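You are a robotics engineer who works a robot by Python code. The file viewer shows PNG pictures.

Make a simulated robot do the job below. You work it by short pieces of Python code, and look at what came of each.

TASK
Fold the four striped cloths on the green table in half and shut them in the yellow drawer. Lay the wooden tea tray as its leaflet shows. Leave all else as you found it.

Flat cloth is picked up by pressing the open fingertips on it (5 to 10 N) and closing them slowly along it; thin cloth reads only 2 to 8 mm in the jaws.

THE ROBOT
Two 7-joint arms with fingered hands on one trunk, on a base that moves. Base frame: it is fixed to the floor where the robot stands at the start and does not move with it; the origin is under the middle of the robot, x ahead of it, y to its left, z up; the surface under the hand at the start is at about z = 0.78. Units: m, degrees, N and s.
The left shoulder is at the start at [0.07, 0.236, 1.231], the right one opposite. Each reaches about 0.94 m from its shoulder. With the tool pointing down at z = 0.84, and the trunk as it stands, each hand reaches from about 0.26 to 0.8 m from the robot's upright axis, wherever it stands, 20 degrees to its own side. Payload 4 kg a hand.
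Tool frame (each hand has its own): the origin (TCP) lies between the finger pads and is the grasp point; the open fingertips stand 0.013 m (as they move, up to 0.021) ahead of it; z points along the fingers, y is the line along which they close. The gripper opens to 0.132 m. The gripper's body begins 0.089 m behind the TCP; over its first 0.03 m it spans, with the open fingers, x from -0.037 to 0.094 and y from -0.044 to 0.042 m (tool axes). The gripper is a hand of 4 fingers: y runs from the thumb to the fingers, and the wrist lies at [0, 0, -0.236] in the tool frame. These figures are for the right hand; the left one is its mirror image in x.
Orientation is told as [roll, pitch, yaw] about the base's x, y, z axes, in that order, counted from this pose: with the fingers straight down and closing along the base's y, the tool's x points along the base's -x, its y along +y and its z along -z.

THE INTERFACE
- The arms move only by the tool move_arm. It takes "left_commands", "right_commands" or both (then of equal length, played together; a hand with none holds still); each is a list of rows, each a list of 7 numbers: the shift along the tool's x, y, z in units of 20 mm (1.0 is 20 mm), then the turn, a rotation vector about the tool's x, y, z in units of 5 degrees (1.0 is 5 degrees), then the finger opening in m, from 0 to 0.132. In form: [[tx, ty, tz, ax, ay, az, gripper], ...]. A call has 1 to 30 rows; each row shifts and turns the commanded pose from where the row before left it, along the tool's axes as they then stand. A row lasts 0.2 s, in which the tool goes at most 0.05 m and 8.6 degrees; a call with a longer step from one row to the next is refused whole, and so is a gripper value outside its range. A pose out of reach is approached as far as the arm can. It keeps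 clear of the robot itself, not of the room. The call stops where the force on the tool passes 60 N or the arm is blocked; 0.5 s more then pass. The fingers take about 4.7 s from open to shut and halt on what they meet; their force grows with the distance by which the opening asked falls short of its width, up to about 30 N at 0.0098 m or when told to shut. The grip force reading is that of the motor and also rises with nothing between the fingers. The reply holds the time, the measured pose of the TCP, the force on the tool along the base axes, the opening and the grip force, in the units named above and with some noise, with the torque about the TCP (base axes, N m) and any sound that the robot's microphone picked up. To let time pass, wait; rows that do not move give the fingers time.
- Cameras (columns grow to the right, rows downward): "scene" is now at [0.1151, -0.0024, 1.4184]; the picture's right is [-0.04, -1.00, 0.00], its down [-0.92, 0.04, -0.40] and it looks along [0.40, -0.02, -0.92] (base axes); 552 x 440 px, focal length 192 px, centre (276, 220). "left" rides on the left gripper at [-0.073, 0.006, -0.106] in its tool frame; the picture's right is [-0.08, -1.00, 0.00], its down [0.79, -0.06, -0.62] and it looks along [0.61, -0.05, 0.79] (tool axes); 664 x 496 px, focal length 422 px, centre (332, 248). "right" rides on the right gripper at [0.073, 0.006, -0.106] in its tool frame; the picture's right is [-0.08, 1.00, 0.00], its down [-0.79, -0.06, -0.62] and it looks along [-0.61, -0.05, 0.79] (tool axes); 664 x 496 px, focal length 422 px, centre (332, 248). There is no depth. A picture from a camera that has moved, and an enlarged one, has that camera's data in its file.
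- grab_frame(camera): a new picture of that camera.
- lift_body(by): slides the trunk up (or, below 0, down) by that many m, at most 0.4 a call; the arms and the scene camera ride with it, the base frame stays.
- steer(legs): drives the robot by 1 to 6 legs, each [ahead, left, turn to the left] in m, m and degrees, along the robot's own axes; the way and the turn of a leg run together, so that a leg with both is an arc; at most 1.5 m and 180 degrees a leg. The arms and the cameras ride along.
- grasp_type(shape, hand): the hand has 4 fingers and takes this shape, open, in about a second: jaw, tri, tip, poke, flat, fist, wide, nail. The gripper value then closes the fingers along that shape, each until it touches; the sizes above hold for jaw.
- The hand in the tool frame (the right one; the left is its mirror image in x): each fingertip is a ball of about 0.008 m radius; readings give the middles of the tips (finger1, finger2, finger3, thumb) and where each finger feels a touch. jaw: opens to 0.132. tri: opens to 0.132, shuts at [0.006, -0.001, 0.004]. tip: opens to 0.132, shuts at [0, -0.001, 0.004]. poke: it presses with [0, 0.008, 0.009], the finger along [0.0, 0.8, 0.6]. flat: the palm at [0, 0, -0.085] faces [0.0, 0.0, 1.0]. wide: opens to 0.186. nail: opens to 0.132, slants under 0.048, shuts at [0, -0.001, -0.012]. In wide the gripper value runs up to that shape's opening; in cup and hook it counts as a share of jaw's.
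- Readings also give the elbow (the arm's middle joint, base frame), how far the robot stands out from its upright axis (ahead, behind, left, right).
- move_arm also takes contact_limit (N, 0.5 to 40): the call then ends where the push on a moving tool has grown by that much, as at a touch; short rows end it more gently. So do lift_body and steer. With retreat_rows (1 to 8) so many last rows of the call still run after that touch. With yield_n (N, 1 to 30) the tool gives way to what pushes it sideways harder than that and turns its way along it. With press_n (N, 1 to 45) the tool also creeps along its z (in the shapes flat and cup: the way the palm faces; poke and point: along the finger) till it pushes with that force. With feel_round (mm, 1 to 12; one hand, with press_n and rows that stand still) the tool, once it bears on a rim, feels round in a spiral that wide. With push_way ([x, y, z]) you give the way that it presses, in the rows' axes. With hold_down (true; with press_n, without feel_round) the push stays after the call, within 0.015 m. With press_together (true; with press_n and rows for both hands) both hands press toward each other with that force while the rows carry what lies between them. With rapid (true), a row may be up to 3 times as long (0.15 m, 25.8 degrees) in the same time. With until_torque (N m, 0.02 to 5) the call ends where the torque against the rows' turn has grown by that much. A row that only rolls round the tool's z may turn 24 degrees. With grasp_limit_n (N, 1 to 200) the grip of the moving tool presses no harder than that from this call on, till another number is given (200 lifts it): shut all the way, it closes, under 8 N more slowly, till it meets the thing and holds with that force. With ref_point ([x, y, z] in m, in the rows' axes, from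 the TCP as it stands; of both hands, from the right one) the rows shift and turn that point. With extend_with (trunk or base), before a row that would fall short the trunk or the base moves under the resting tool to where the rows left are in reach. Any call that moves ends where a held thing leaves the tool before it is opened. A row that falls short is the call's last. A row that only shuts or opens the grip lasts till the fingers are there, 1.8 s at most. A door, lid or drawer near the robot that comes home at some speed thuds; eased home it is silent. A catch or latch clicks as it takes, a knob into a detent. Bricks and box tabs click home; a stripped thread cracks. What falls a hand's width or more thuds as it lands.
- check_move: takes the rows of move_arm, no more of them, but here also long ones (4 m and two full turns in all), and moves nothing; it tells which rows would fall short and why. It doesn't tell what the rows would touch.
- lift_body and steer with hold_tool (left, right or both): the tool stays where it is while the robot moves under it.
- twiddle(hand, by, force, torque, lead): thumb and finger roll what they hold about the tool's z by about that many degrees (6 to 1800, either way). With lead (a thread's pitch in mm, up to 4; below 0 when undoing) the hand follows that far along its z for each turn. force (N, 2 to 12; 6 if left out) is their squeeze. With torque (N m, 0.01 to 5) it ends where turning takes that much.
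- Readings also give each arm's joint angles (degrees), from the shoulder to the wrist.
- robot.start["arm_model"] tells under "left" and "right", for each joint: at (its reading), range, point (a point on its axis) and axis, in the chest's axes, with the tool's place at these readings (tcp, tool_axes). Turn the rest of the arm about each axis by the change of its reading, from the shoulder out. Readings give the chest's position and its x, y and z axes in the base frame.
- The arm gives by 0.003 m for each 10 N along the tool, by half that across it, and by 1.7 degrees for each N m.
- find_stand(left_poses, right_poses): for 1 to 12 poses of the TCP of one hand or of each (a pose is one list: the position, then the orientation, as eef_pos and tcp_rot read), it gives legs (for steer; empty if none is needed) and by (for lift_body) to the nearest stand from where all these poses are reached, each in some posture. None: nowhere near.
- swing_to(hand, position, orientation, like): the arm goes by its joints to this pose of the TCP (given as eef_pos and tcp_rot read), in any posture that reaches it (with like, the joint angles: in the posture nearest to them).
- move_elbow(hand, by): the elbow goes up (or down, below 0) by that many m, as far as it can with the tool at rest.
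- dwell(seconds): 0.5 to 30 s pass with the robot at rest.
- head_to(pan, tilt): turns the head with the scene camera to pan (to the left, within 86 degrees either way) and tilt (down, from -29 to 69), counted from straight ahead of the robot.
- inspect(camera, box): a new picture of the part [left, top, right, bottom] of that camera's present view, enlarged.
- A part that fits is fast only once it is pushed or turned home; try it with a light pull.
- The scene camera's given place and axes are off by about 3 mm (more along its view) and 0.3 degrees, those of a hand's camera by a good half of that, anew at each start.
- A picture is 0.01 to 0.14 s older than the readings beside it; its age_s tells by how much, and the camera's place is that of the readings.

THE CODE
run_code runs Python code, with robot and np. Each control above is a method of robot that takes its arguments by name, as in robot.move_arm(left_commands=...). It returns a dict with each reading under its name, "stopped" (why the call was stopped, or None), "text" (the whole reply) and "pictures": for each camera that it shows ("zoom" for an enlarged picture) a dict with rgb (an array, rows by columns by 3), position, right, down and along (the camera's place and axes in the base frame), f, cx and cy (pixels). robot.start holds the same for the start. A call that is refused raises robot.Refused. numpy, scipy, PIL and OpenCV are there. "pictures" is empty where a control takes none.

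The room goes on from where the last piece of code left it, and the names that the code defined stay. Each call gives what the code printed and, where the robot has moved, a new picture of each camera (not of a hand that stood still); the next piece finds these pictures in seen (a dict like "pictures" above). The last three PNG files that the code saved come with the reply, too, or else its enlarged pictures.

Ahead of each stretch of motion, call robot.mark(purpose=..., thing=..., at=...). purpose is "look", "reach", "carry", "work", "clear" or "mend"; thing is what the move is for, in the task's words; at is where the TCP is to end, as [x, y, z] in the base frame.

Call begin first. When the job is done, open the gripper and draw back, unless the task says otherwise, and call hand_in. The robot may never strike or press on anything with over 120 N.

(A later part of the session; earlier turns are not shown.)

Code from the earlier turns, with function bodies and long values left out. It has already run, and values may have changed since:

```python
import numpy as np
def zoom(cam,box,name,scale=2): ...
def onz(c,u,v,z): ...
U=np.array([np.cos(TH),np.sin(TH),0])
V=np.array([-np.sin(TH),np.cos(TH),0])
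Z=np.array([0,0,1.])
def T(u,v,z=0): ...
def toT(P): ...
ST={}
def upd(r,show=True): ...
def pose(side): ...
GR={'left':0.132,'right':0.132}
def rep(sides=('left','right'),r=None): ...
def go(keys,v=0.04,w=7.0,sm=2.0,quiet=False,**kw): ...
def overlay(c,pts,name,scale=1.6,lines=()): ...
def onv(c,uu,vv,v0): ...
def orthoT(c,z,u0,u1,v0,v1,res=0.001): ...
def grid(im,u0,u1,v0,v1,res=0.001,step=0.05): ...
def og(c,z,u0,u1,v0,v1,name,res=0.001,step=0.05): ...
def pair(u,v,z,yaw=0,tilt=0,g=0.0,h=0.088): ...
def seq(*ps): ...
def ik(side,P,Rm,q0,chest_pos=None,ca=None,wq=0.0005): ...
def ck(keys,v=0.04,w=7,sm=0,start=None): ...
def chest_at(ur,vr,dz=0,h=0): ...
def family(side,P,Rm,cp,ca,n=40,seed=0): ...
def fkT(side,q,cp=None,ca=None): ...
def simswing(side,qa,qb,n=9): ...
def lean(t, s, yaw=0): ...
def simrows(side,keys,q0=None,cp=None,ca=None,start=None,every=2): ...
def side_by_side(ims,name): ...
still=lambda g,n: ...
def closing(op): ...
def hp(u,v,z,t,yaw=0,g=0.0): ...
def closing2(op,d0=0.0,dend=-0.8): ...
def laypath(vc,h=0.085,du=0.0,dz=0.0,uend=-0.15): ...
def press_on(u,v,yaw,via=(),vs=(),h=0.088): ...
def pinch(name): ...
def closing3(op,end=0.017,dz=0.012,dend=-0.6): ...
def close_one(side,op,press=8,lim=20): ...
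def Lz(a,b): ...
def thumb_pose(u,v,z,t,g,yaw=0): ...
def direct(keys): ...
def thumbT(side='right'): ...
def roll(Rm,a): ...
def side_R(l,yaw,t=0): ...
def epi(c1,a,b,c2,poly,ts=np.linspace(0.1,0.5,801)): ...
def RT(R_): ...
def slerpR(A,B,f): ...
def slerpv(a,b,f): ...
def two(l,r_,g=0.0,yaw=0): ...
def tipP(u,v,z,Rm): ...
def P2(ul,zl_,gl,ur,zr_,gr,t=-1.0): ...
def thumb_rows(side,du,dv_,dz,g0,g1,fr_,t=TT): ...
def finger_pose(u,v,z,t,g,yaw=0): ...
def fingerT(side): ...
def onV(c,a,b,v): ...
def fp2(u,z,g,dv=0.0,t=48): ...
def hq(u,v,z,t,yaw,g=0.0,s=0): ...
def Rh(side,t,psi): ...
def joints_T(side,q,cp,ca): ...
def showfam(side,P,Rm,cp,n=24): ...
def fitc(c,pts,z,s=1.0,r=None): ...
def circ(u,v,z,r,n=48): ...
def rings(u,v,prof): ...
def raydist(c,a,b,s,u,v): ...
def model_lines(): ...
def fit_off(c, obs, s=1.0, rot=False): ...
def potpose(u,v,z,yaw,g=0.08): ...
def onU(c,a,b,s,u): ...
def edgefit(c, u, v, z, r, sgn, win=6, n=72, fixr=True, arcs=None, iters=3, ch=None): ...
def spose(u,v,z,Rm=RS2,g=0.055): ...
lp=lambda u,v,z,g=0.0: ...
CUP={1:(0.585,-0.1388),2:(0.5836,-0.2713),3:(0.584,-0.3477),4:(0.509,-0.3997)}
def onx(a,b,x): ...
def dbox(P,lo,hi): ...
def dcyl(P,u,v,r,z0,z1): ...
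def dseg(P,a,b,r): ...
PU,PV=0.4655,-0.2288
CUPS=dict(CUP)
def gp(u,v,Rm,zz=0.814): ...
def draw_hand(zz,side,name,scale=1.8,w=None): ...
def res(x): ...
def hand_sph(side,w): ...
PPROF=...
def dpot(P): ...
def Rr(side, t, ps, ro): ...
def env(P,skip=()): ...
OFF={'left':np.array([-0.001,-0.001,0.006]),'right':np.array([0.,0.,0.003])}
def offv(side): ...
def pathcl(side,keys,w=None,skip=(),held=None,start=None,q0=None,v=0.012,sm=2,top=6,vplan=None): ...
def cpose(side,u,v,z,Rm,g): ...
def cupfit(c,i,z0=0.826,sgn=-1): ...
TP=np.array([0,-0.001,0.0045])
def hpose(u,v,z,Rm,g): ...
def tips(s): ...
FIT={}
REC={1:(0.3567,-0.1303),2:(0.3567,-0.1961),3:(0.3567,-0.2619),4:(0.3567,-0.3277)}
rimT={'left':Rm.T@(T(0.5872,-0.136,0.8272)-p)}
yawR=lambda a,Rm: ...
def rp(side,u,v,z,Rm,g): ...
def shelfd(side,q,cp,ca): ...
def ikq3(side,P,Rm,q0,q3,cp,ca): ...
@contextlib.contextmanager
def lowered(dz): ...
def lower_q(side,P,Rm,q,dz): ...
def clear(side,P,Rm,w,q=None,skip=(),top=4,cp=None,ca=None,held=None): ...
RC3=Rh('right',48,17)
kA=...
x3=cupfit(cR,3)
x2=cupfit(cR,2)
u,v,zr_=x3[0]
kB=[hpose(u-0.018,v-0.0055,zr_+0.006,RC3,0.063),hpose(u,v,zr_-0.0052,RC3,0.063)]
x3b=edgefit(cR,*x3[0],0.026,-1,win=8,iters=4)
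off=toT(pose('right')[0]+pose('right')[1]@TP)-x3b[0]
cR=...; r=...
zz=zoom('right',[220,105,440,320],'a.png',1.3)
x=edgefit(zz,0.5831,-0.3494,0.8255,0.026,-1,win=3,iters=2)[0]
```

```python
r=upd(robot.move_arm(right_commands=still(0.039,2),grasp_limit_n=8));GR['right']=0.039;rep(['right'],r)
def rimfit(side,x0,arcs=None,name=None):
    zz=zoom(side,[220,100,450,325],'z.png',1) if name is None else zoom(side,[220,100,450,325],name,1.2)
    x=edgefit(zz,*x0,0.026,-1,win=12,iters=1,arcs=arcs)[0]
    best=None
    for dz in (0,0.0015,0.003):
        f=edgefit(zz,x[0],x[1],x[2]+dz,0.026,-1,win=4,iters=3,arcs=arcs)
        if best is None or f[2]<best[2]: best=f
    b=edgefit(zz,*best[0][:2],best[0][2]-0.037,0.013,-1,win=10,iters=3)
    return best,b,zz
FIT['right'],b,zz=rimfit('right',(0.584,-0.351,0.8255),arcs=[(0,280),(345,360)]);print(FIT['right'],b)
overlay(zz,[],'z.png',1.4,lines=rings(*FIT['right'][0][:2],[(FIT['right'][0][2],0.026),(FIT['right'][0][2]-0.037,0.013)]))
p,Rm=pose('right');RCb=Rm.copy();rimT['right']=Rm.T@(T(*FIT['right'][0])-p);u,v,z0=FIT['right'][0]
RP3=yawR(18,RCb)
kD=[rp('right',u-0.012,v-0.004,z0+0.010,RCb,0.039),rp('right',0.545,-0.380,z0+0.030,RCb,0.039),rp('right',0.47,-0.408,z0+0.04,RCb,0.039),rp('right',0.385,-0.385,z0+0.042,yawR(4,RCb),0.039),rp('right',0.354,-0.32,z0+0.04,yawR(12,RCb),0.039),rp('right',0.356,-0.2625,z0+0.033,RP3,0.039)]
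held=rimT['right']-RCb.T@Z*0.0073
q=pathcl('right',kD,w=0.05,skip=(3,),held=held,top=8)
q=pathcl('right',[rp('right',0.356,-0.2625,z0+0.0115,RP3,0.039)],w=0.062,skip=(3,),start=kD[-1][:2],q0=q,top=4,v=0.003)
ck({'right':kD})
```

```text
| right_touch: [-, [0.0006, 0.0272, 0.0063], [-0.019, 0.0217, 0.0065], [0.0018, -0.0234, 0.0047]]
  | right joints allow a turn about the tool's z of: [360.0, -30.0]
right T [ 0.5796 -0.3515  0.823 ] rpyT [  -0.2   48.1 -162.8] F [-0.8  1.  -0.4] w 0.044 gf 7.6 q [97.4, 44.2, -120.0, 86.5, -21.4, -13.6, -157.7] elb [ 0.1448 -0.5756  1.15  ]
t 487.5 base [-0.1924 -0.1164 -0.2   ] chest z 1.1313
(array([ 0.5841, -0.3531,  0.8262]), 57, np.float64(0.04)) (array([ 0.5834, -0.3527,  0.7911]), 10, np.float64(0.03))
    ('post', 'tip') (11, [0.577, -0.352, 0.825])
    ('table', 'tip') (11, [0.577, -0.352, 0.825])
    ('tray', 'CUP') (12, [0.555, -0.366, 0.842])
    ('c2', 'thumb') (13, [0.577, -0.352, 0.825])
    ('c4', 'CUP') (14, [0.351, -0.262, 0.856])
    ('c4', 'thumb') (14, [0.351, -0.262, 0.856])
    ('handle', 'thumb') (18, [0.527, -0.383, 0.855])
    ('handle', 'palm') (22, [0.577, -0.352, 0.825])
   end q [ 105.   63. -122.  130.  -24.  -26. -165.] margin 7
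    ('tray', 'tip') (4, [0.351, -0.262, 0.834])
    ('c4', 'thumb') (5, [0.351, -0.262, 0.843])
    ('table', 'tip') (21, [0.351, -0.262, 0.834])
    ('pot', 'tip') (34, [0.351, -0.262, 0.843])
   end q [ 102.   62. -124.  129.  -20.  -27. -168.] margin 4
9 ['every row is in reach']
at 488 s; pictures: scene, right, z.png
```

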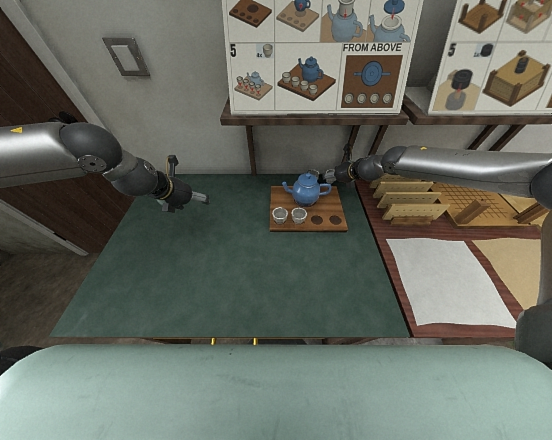

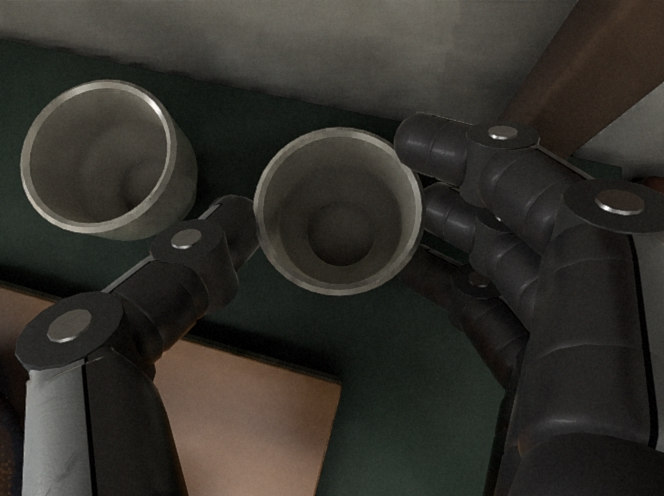

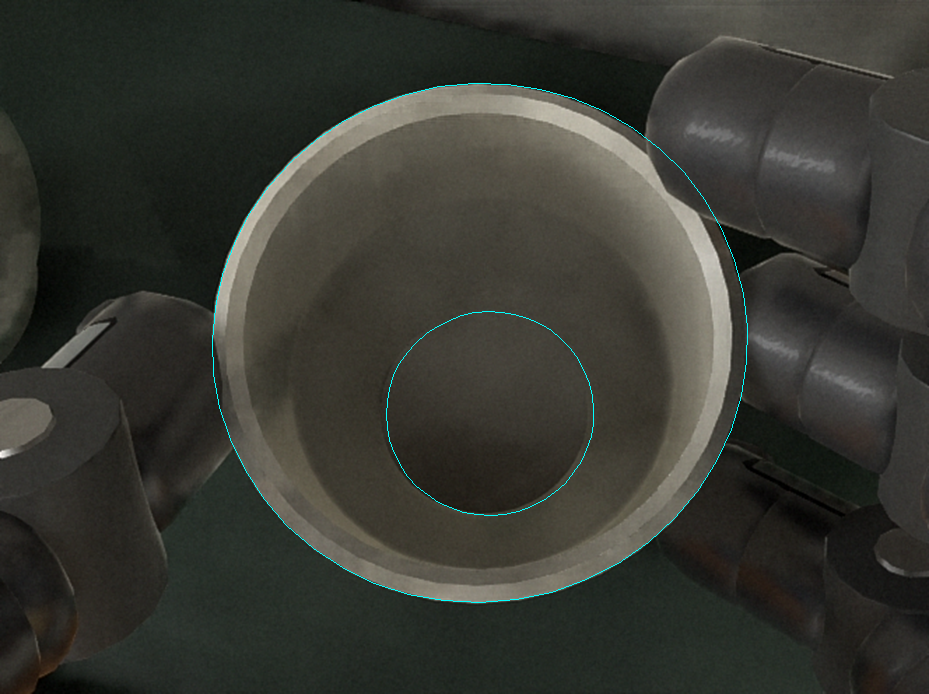

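```python
RP3=yawR(16,RCb)
kD[-1]=rp('right',0.356,-0.2619,z0+0.033,RP3,0.039)
robot.mark(purpose="carry",thing="cup",at=[float(x) for x in kD[-1][0]])
r=go({'right':kD},v=[0.008,0.016,0.025,0.028,0.025,0.02],sm=2)
cR=robot.grab_frame(camera='right')['pictures']['right']
p,Rm=pose('right');x0=toT(p+Rm@rimT['right']);print('rim model',x0)
xr,b,zz=rimfit('right',x0,arcs=[(0,290)]);print(xr,b)
n2=edgefit(cR,0.356,-0.1963,0.8372,0.026,-1,win=8,iters=4);print('neighbour',n2)
zs=zoom('scene',[262,160,362,240],'b.png',1.8)
o=n2[0]-[0.3559,-0.1963,0.8374]+[0,0,0.0055];print(o)
overlay(cR,[T(0.3143+o[0],v_+o[1],0.797+o[2]) for v_ in (-0.15,-0.2,-0.25,-0.3,-0.35)],'a.png',1.6,lines=[circ(u+o[0],v+o[1],0.797+o[2],0.0216) for u,v in REC.values()]+rings(xr[0][0],xr[0][1],[(xr[0][2],0.026),(xr[0][2]-0.037,0.013)]))
```

```text
| right_touch: [-, [0.0008, 0.0286, 0.0054], [-0.0201, 0.0224, 0.0079], [0.001, -0.0229, 0.0051]]
  | right joints allow a turn about the tool's z of: [340.0, -10.0]
right T [ 0.3521 -0.2608  0.8563] rpyT [  -0.1   48.1 -146.8] F [-0.8  1.1 -0.6] w 0.0422 gf 7.7 q [105.6, 61.8, -122.6, 131.6, -25.6, -29.0, -161.6] elb [ 0.0621 -0.6468  1.1649]
t 491.8 base [-0.1924 -0.1164 -0.2   ] chest z 1.1303
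rim model [ 0.3568 -0.2612  0.8595]
(array([ 0.3568, -0.261 ,  0.8592]), 57, np.float64(0.04)) (array([ 0.3567, -0.2603,  0.8224]), 55, np.float64(0.05))
neighbour (array([ 0.3559, -0.1961,  0.8367]), 72, np.float64(0.08))
[0.     0.0002 0.0048]
at 492 s; pictures: scene, right, z.png, b.png, a.png
```

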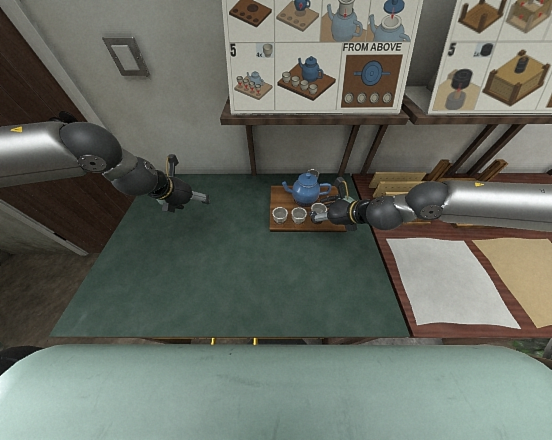

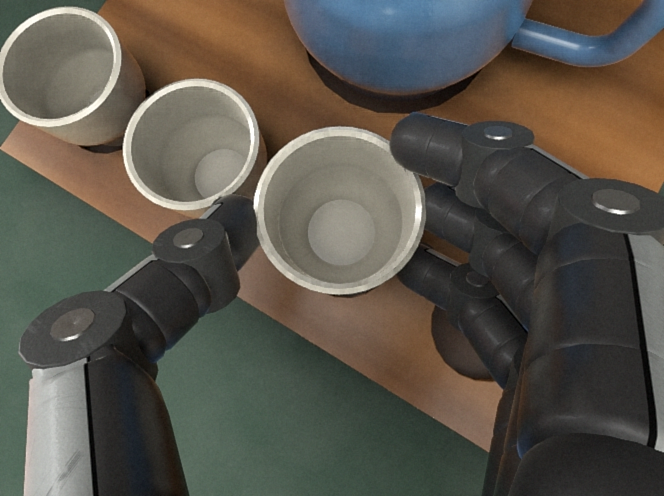

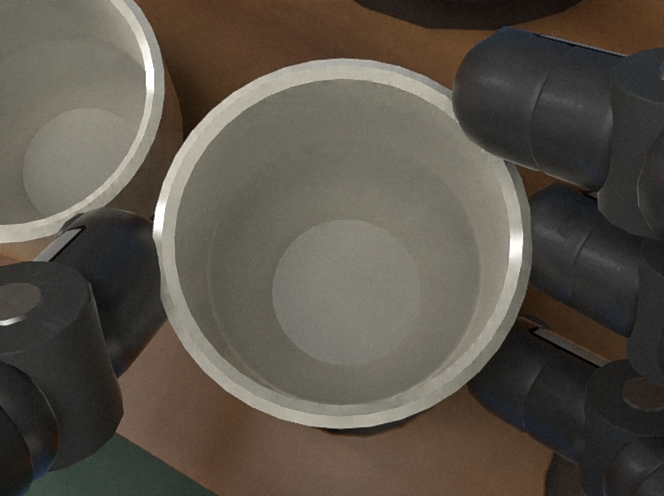

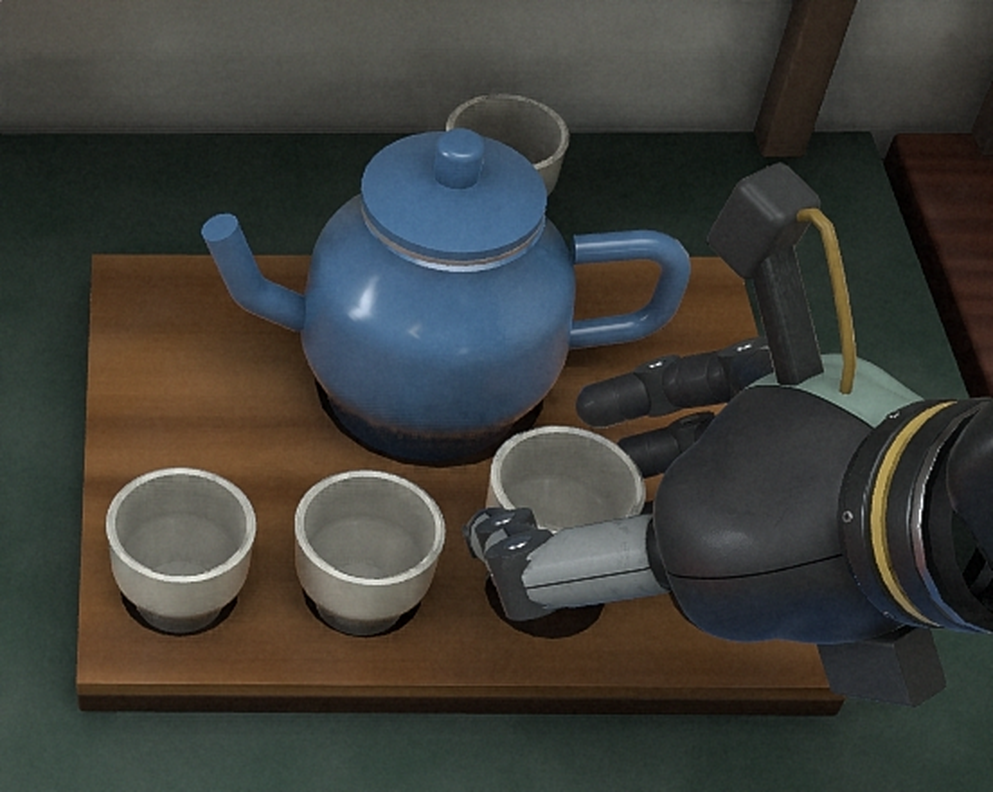

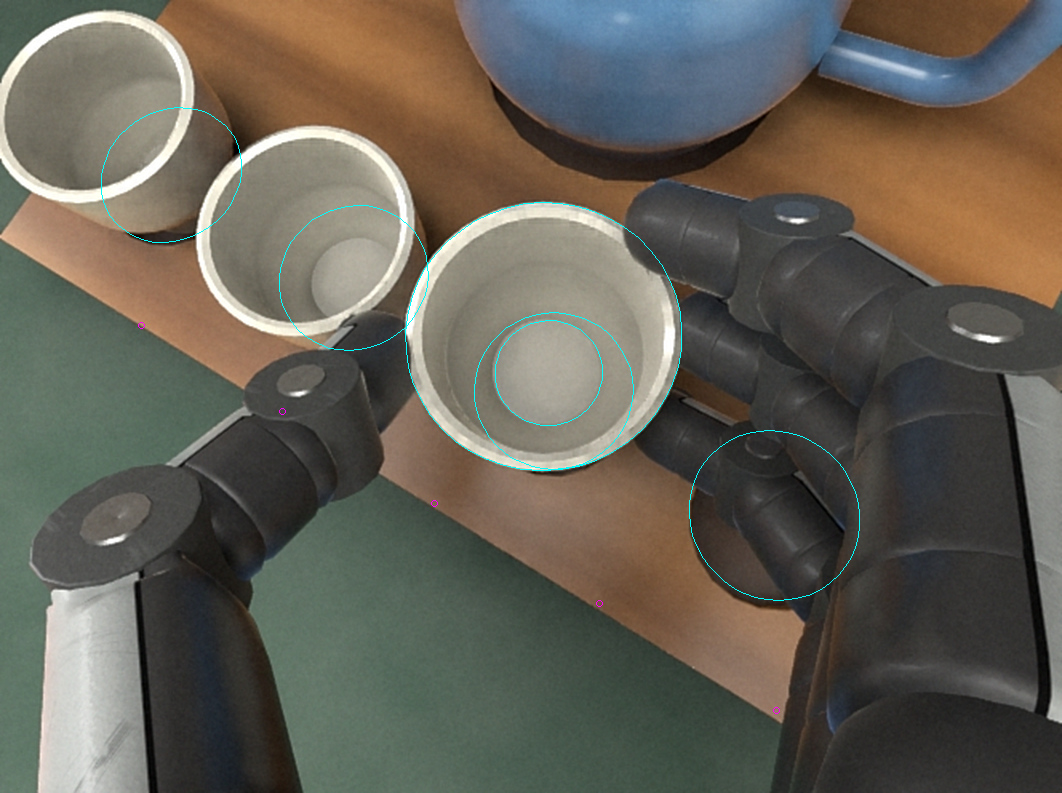

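```python
p,Rm=pose('right');rimT['right']=Rm.T@(T(*xr[0])-p)
d=-0.0010*U-0.0008*V
k={'right':[(p+d-0.008*Z,Rm,0.039),(p+d-0.0248*Z,Rm,0.039)]}
robot.mark(purpose="carry",thing="cup",at=[float(x) for x in p+d-0.0225*Z])
r=go(k,v=0.0042,sm=0,contact_limit=2)
cR=robot.grab_frame(camera='right')['pictures']['right']
p,Rm=pose('right');x0=toT(p+Rm@rimT['right']);print('rim model',x0)
print('rim',edgefit(cR,*x0,0.026,-1,win=3,iters=3,arcs=[(0,290)]))
print('neighbour',edgefit(cR,*n2[0],0.026,-1,win=5,iters=4))
```

```text
STOPPED: stopped in row 6 (right hand): the force on the tool changed by as much as was asked; the commanded pose now lies on the row's line, as far along as the tool got
  | right_touch: [-, [0.0007, 0.0267, 0.0064], [-0.0198, 0.0209, 0.0071], [0.0011, -0.0242, 0.0053]]
  | right joints allow a turn about the tool's z of: [340.0, -10.0]
  | stopped in row 6 (right hand): the force on the tool changed by as much as was asked; the commanded pose now lies on the row's line, as far along as the tool got
right T [ 0.3511 -0.2618  0.8343] rpyT [  -0.1   48.  -146.7] F [-0.8  0.8  1. ] w 0.0422 gf 8.6 q [101.9, 61.7, -123.5, 130.4, -21.5, -30.4, -165.6] elb [ 0.0641 -0.6464  1.1519]
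t 493.8 base [-0.1924 -0.1164 -0.2   ] chest z 1.1303
rim model [ 0.3558 -0.2619  0.8372]
rim (array([ 0.3553, -0.2613,  0.8375]), 59, np.float64(0.06))
neighbour (array([ 0.3559, -0.1961,  0.8366]), 72, np.float64(0.07))
at 494 s; pictures: scene, right
```

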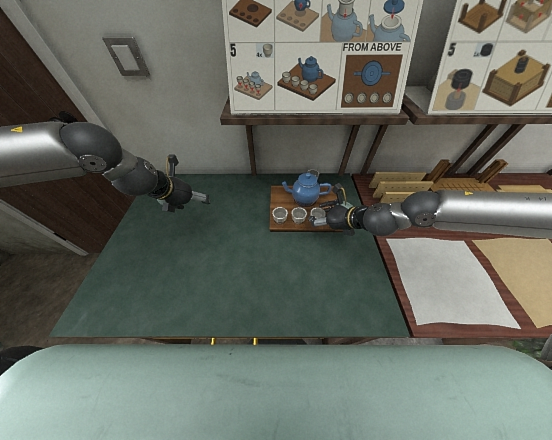

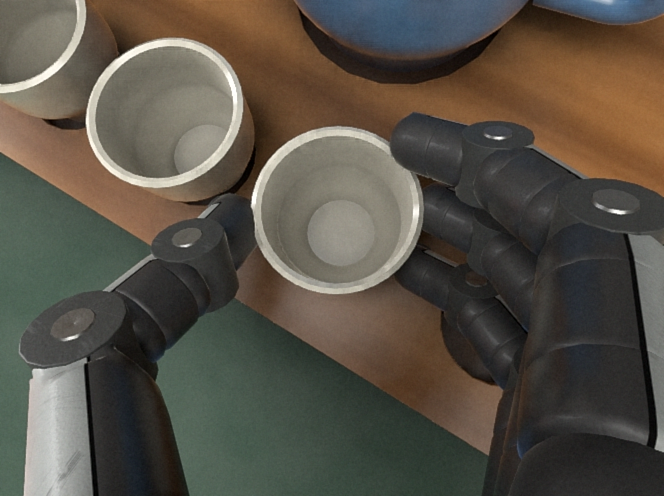

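```python
CUPS[3]=REC[3];CUP[2]=(0.5848,-0.2718);CUPS[2]=CUP[2]
cp=np.array(ST['chest position']);ca=np.array(ST['chest axes']).T
qref=np.array([97.4,44.2,-120.0,86.4,-21.4,-13.5,-157.7])
rng=np.random.default_rng(1);Xs=[];Ys=[]
for i in range(40):
    x=np.array([rng.uniform(0.555,0.59),rng.uniform(-0.35,-0.27),rng.uniform(0.813,0.84),rng.uniform(43,50),rng.uniform(18,36)])
    Rm=Rr('right',x[3],x[4],4);P=cpose('right',*x[:3],Rm,0)[0];q,_,_=ik('right',P,Rm,qref);Xs.append([1,*x]);Ys.append(shelfd('right',q,cp,ca)[0])
co,*_=np.linalg.lstsq(np.array(Xs),np.array(Ys),rcond=None);print(co.round(4),np.abs(np.array(Xs)@co-Ys).max().round(4))
def RT_(t,ps,ro):
    Rm=Rr('right',t,ps,ro);return np.array([U,V,Z])@Rm
HS={w:hand_sph('right',w)[0] for w in (0.060,0.062,0.05)}
def fastcl(x,ro,w=0.062,skip=()):
    Rm=RT_(x[3],x[4],ro);A=HS[w];X=x[:3]-Rm@TP+A[:,:3]@Rm.T
    E=env(X,skip);d={k:(E[k]-A[:,3]).min() for k in ('wall','table','tray','pot','handle','post','c2') if k in E}
    d['shelf']=co@np.array([1,*x])-0.062
    return d
from scipy.optimize import minimize
u2,v2=CUP[2]
def mk(y):
    t,ps,ro,fw=y[:4];g=np.array([u2+fw/1000*np.cos(np.radians(ps)),v2+fw/1000*np.sin(np.radians(ps)),0.8148,t,ps])
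    W=[np.array([0.545,-0.372,0.845,48,20.])]+[g+np.array([*(y[4+5*i:7+5*i]/1000),y[7+5*i],y[8+5*i]]) for i in range(2)]+[g]
    return W,ro
def pcl(y):
    W,ro=mk(y);out={}
    for a,b in zip(W[:-1],W[1:]):
        for s in np.linspace(0.2,1,5):
            for k,d in fastcl(a*(1-s)+b*s,ro).items(): out[k]=min(out.get(k,1),d)
    return out
def cost(y):
    o=pcl(y);o['table']-=0.004;d=np.array(list(o.values()))*1000
    return np.log(np.exp(-d*1.2).sum())+max(0,y[2]-6)**2+max(0,y[3]-3)**2
y0=np.array([45.5,30,4,2,-12,-40,20,2,-4,-4,-8,14,1,0.])
s=minimize(cost,y0,method='Powell',options=dict(maxfev=2500,xtol=0.05,ftol=0.001));ybest=s.x
print(ybest.round(1),{k:round(v*1000,1) for k,v in pcl(ybest).items()});print(np.array(mk(ybest)[0]).round(4))
```

```text
[ 0.7478 -0.6146 -0.0156 -0.6168  0.0043 -0.0006] 0.0036
[ 45.3  28.2   3.7   3.1 -11.4 -41.2  31.4  10.7 -11.6  -2.2  -1.   12.1   1.3  -0.8] {'wall': np.float64(11.4), 'table': np.float64(7.8), 'tray': np.float64(30.1), 'pot': np.float64(3.9), 'handle': np.float64(5.3), 'post': np.float64(28.4), 'c2': np.float64(4.2), 'shelf': np.float64(4.9)}
[[ 0.545  -0.372   0.845  48.     20.    ]
 [ 0.5762 -0.3115  0.8462 56.0574 16.5762]
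 [ 0.5853 -0.2713  0.8269 46.6366 27.4712]
 [ 0.5876 -0.2703  0.8148 45.323  28.225 ]]
at 494 s; pictures: none, as the robot has not moved
```

```python
p,Rm=pose('right');zr=Rm[:,2]
RO=3.7
def wp(x,g=0.062,ro=RO): return cpose('right',*x[:3],Rr('right',x[3],x[4],ro),g)
kA=[(p-0.018*zr+0.010*Z,Rm,0.062),(T(0.342,-0.31,0.878),Rh('right',47,28),0.062),(T(0.375,-0.38,0.88),Rh('right',47,21),0.062),(T(0.45,-0.405,0.875),Rr('right',48,18,2),0.062),wp([0.545,-0.372,0.85,49,18]),wp([0.573,-0.318,0.843,51,20])]
q=pathcl('right',kA,w=0.062,top=7)
kB=[wp([0.5845,-0.273,0.8275,46.8,27.4]),wp([0.5876,-0.2703,0.8148,45.4,28.2])]
q=pathcl('right',kB,start=kA[-1][:2],q0=q,top=8,v=0.003,sm=1)
Rg=kB[-1][1];heldg=Rg.T@(T(0.5865,-0.272,0.814)+offv('right')-kB[-1][0])
def hp2(u,v,z,Rm,g=0.039): return (T(u,v,z)+offv('right')-Rm@heldg,Rm,g)
kD=[hp2(0.585,-0.285,0.820,Rg),hp2(0.572,-0.335,0.832,yawR(-4,Rg)),hp2(0.54,-0.385,0.848,yawR(-9,Rg)),hp2(0.47,-0.408,0.856,yawR(-9,Rg)),hp2(0.39,-0.385,0.856,yawR(-5,Rg)),hp2(0.3567,-0.329,0.848,yawR(1,Rg))]
q=pathcl('right',kD,w=0.05,start=kB[-1][:2],q0=q,top=8,skip=(2,),held=heldg,v=0.006)
kE=[hp2(0.3567,-0.329,0.8255,yawR(1,Rg))]
q=pathcl('right',kE,w=0.06,start=kD[-1][:2],q0=q,top=3,skip=(2,),v=0.003)
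ck({'right':kA+kB+kD+kE},v=0.05,w=8)
```

```text
('c3', 'tip') (1, [0.35, -0.263, 0.837])
    ('c4', 'thumb') (5, [0.35, -0.263, 0.837])
    ('tray', 'tip') (6, [0.35, -0.263, 0.837])
    ('c2', 'thumb') (15, [0.568, -0.324, 0.851])
    ('c3', 'thumb') (16, [0.34, -0.278, 0.861])
    ('handle', 'palm') (16, [0.569, -0.321, 0.85])
    ('pot', 'thumb') (19, [0.569, -0.321, 0.85])
   end q [  99.   45. -119.   90.  -21.  -16. -155.] margin 7
    ('c2', 'thumb') (4, [0.577, -0.29, 0.84])
    ('pot', 'thumb') (4, [0.581, -0.277, 0.835])
    ('shelf', 'forearm(62)') (5, [0.581, -0.277, 0.835])
    ('handle', 'box') (5, [0.583, -0.275, 0.827])
    ('table', 'tip') (8, [0.584, -0.274, 0.822])
    ('handle', 'palm') (11, [0.574, -0.301, 0.843])
    ('wall', 'tip') (11, [0.584, -0.274, 0.822])
    ('tray', 'thumb') (30, [0.584, -0.274, 0.822])
   end q [  97.   35. -119.   79.  -23.   -5. -158.] margin 14
    ('shelf', 'forearm(62)') (3, [0.582, -0.29, 0.829])
    ('pot', 'thumb') (5, [0.584, -0.275, 0.823])
    ('handle', 'box') (6, [0.584, -0.275, 0.823])
    ('table', 'tip') (9, [0.584, -0.275, 0.823])
    ('tray', 'CUP') (12, [0.552, -0.364, 0.849])
    ('handle', 'palm') (12, [0.583, -0.284, 0.827])
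    ('c3', 'thumb') (13, [0.354, -0.331, 0.856])
    ('wall', 'tip') (14, [0.584, -0.275, 0.823])
   end q [ 109.   71. -123.  130.  -31.  -23. -160.] margin 12
    ('c3', 'thumb') (1, [0.354, -0.331, 0.84])
    ('tray', 'tip') (3, [0.354, -0.331, 0.834])
    ('table', 'tip') (19, [0.354, -0.331, 0.834])
   end q [ 105.   70. -125.  128.  -26.  -24. -163.] margin 9
17 ['every row is in reach']
at 494 s; pictures: scene
```

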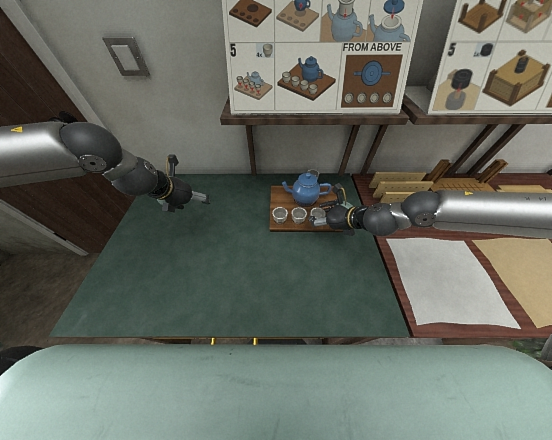

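```python
robot.mark(purpose="clear",thing="cup",at=[float(x) for x in kA[1][0]])
r=upd(robot.move_arm(right_commands=still(0.062,1)));GR['right']=0.062
rep(['right'],r)
assert ST['right_width']>0.058
robot.mark(purpose="reach",thing="cup",at=[float(x) for x in kA[-1][0]])
r=go({'right':kA},v=[0.010,0.022,0.03,0.03,0.025,0.016],sm=2)
cR=robot.grab_frame(camera='right')['pictures']['right']
x2=edgefit(cR,0.5838,-0.2728,0.8248,0.026,-1,win=4,iters=3);print(x2)
o=OFF['right']
overlay(cR,[],'a.png',1.6,lines=rings(*x2[0][:2],[(x2[0][2],0.026)])+rings(PU+o[0],PV+o[1],[(z+o[2],r_) for z,r_ in PPROF[1:9]]))
zs=zoom('scene',[280,110,410,230],'b.png',1.8)
print(shelfd('right',np.array(ST['right_joint angles']),np.array(ST['chest position']),np.array(ST['chest axes']).T))
```

```text
| right joints allow a turn about the tool's z of: [340.0, -10.0]
right T [ 0.3512 -0.2616  0.8341] rpyT [  -0.1   48.  -146.7] F [-0.9  1.1  0.1] w 0.0617 gf 0.2 q [101.9, 61.7, -123.5, 130.3, -21.4, -30.3, -165.6] elb [ 0.0651 -0.6468  1.1519]
t 495.3 base [-0.1924 -0.1164 -0.2   ] chest z 1.1303
  | right joints allow a turn about the tool's z of: [360.0, -30.0]
right T [ 0.5689 -0.322   0.8502] rpyT [  -4.7   50.8 -166.2] F [-1.   1.  -0.1] w 0.0617 gf 0.1 q [98.7, 45.6, -117.8, 92.0, -21.6, -16.5, -154.9] elb [ 0.1398 -0.5815  1.155 ]
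t 499.7 base [-0.1924 -0.1164 -0.2   ] chest z 1.1297
(array([ 0.5858, -0.2696,  0.8197]), 59, np.float64(0.09))
(np.float64(0.09245424200510396), array([ 0.3492, -0.4215,  1.0507]))
at 500 s; pictures: scene, right, a.png, b.png
```

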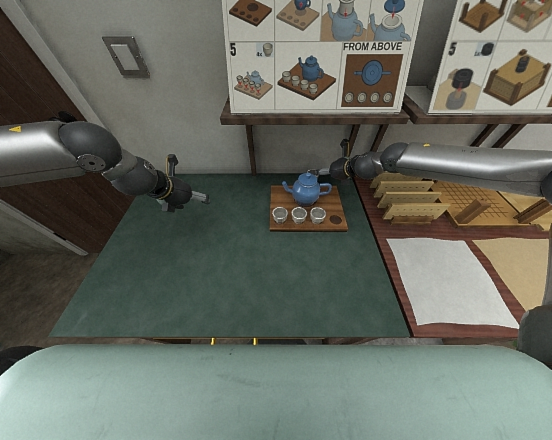

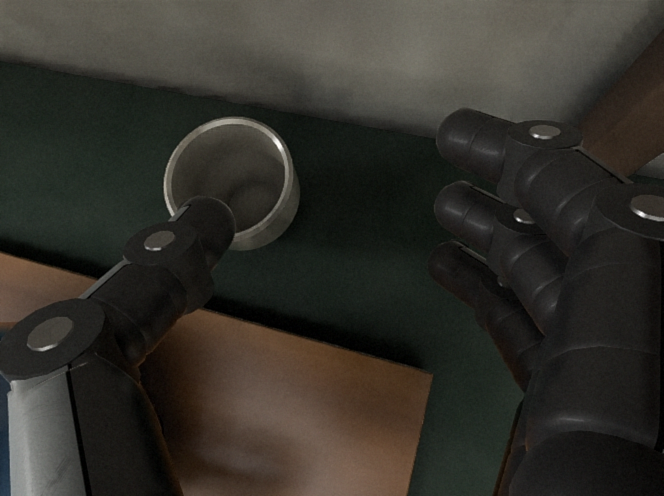

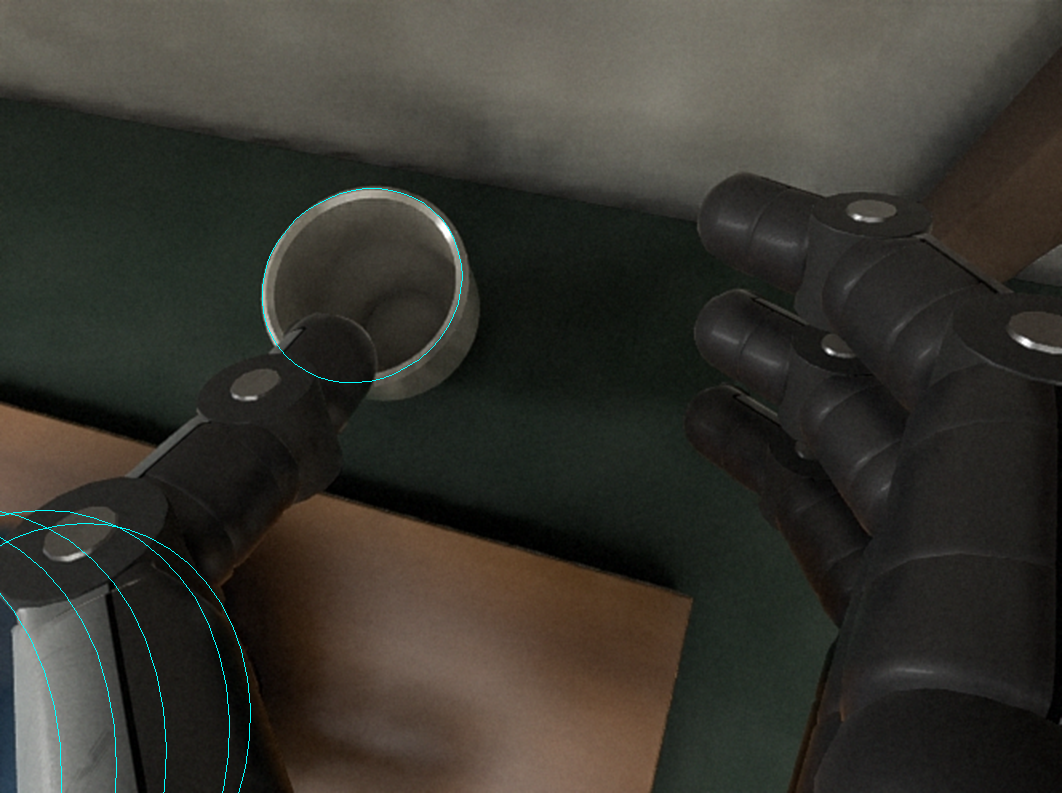

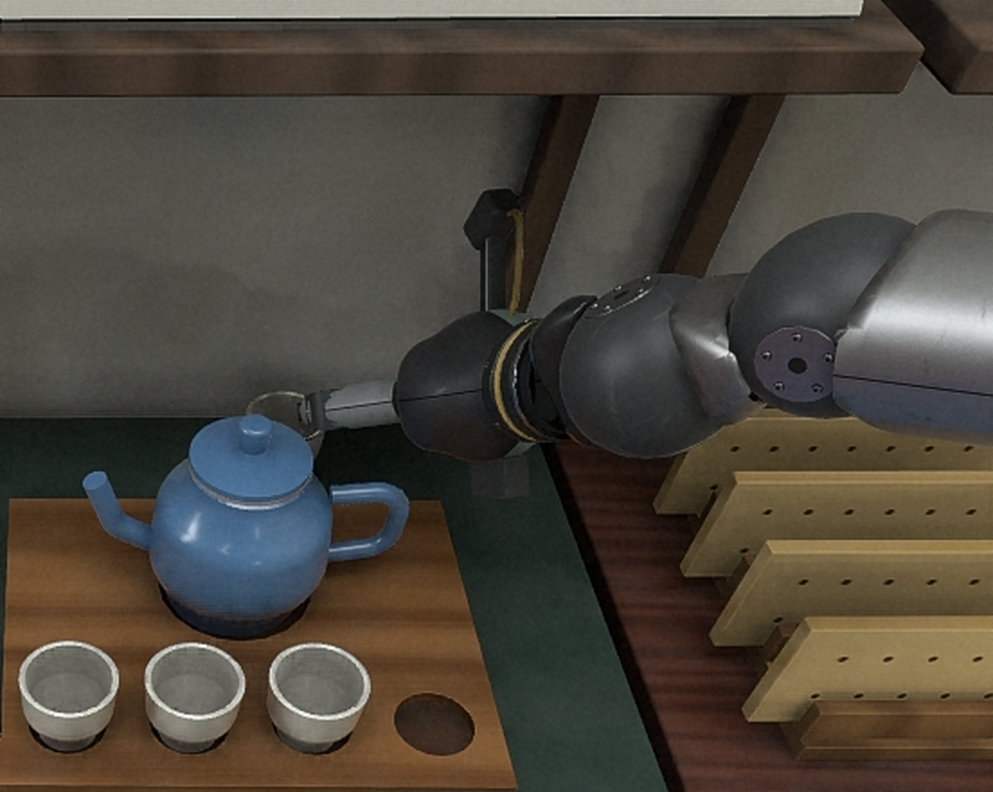

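```python
zz=zoom('right',[140,95,330,275],'a.png',1.2)
f=edgefit(zz,0.5838,-0.2728,0.8248,0.026,-1,win=3,iters=2,arcs=[(0,120),(200,360)]);print(f)
overlay(zz,[],'a.png',1.6,lines=rings(0.5838,-0.2728,[(0.8248,0.026)]))
print('tray corner',toT(onz(cR,692/1.6,598/1.6,0.8012)))
```

```text
(array([ 0.5839, -0.2732,  0.8249]), 56, np.float64(0.04))
tray corner [ 0.5314 -0.3667  0.8012]
at 500 s; pictures: a.png
```

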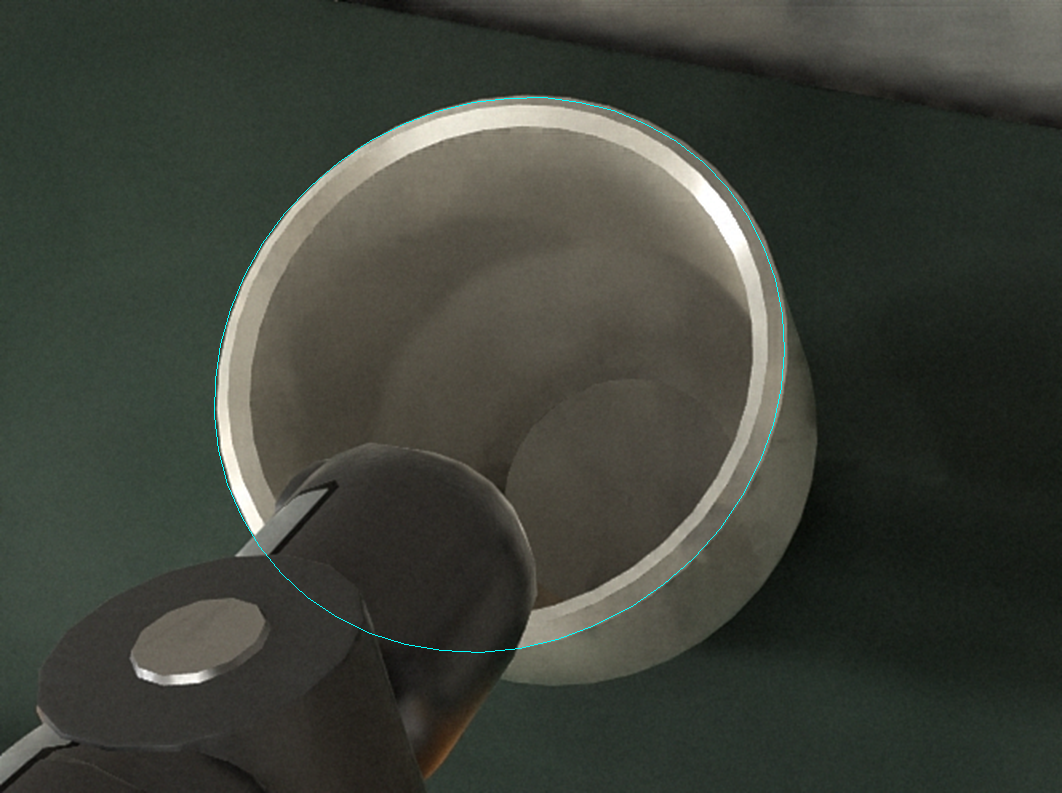

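```python
kB=[wp([0.578,-0.294,0.8372,48.8,23.8]),wp([0.5843,-0.2734,0.8280,46.8,27.4]),wp([0.5876,-0.2707,0.8148,45.4,28.2])]
q=pathcl('right',kB,top=6,v=0.003,sm=1)
robot.mark(purpose="reach",thing="cup",at=[float(x) for x in kB[-1][0]])
r=go({'right':kB},v=[0.01,0.007,0.005],sm=1,contact_limit=2)
cR=robot.grab_frame(camera='right')['pictures']['right']
f,b,zz=rimfit('right',(0.5839,-0.2732,0.8249));print(f,toT(pose('right')[0]+pose('right')[1]@TP),tips('right'))
zs=zoom('scene',[275,140,365,230],'b.png',1.8)
print(shelfd('right',np.array(ST['right_joint angles']),np.array(ST['chest position']),np.array(ST['chest axes']).T))
```

```text
('c2', 'thumb') (3, [0.582, -0.276, 0.829])
    ('pot', 'thumb') (4, [0.581, -0.277, 0.835])
    ('shelf', 'forearm(62)') (5, [0.581, -0.277, 0.835])
    ('handle', 'box') (6, [0.581, -0.277, 0.835])
    ('table', 'tip') (8, [0.584, -0.274, 0.822])
    ('wall', 'tip') (11, [0.584, -0.274, 0.822])
   end q [  96.   36. -118.   80.  -24.   -5. -158.] margin 14
  | right joints allow a turn about the tool's z of: [360.0, -30.0]
right T [ 0.5846 -0.2743  0.8229] rpyT [  -4.1   45.3 -157.5] F [-1.3  0.8 -0.1] w 0.0617 gf 0.1 q [97.3, 36.1, -119.0, 81.2, -23.1, -5.6, -157.0] elb [ 0.1734 -0.5351  1.153 ]
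t 502.7 base [-0.1924 -0.1164 -0.2   ] chest z 1.1302
(array([ 0.5841, -0.2732,  0.8255]), 71, np.float64(0.03)) [ 0.587  -0.2719  0.8198] [array([ 0.6191, -0.3016,  0.8336]), array([ 0.6051, -0.309 ,  0.8168]), array([ 0.5894, -0.314 ,  0.8012]), array([ 0.5696, -0.2359,  0.8226])]
(np.float64(0.06817443540398187), array([ 0.3884, -0.3848,  1.0435]))
at 503 s; pictures: scene, right, z.png, b.png
```

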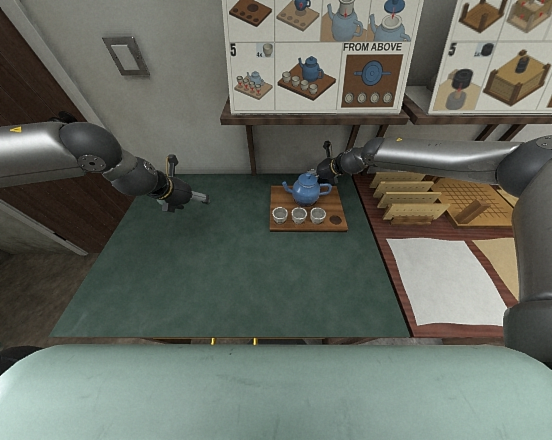

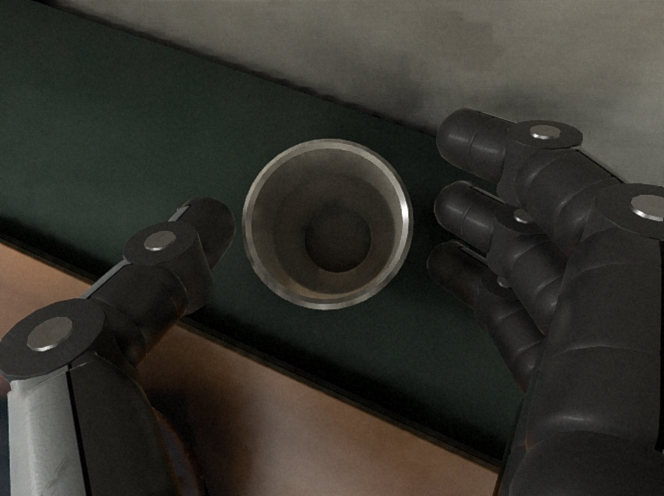

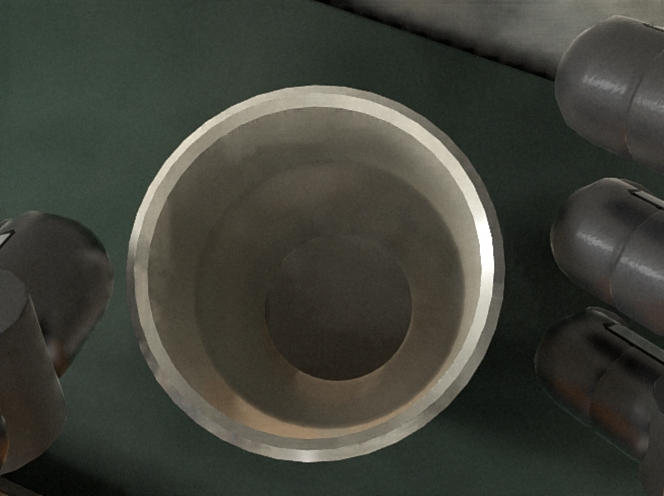

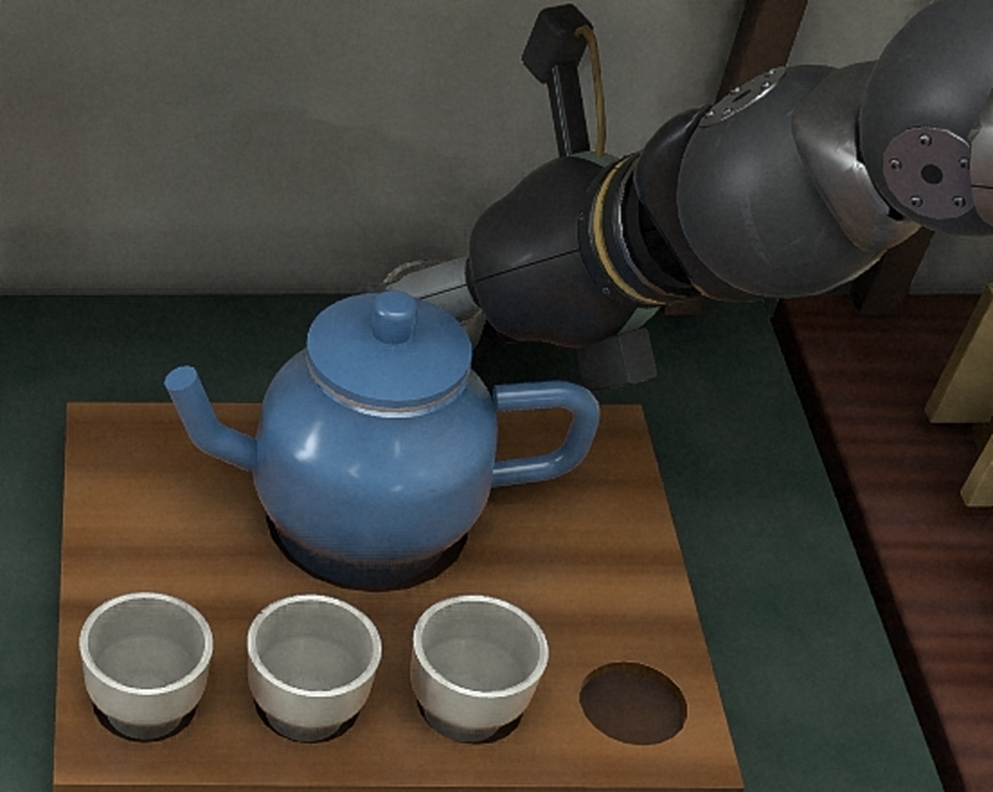

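```python
p,Rm=pose('right')
r=upd(robot.move_arm(**direct({'right':[(p-0.001*Z,Rm,0.039),(p-0.001*Z,Rm,0.039),(p-0.001*Z,Rm,0.039)]}),grasp_limit_n=8));GR['right']=0.039;rep(['right'],r)
FIT['right'],b,zz=rimfit('right',(0.585,-0.275,0.8255),arcs=[(0,280),(345,360)]);print(FIT['right'],b,tips('right'))
overlay(zz,[],'z.png',1.4,lines=rings(*FIT['right'][0][:2],[(FIT['right'][0][2],0.026),(FIT['right'][0][2]-0.037,0.013)]))
```

```text
| right_touch: [-, [-0.0003, 0.0264, 0.0047], [-0.0194, 0.0228, 0.0047], [-0.0004, -0.0231, 0.0029]]
  | right joints allow a turn about the tool's z of: [360.0, -30.0]
right T [ 0.5845 -0.2741  0.8223] rpyT [  -4.1   45.3 -157.5] F [-0.9  1.1  0.2] w 0.0431 gf 8.3 q [97.2, 36.1, -119.0, 81.2, -23.1, -5.6, -157.1] elb [ 0.1734 -0.5351  1.153 ]
t 504.2 base [-0.1924 -0.1164 -0.2   ] chest z 1.1302
(array([ 0.5848, -0.2761,  0.8264]), 55, np.float64(0.05)) (array([ 0.584 , -0.2757,  0.7928]), 32, np.float64(0.15)) [array([ 0.6125, -0.2894,  0.8346]), array([ 0.6013, -0.3007,  0.8164]), array([ 0.5853, -0.3048,  0.8015]), array([ 0.574 , -0.2454,  0.8223])]
at 504 s; pictures: scene, right, z.png
```

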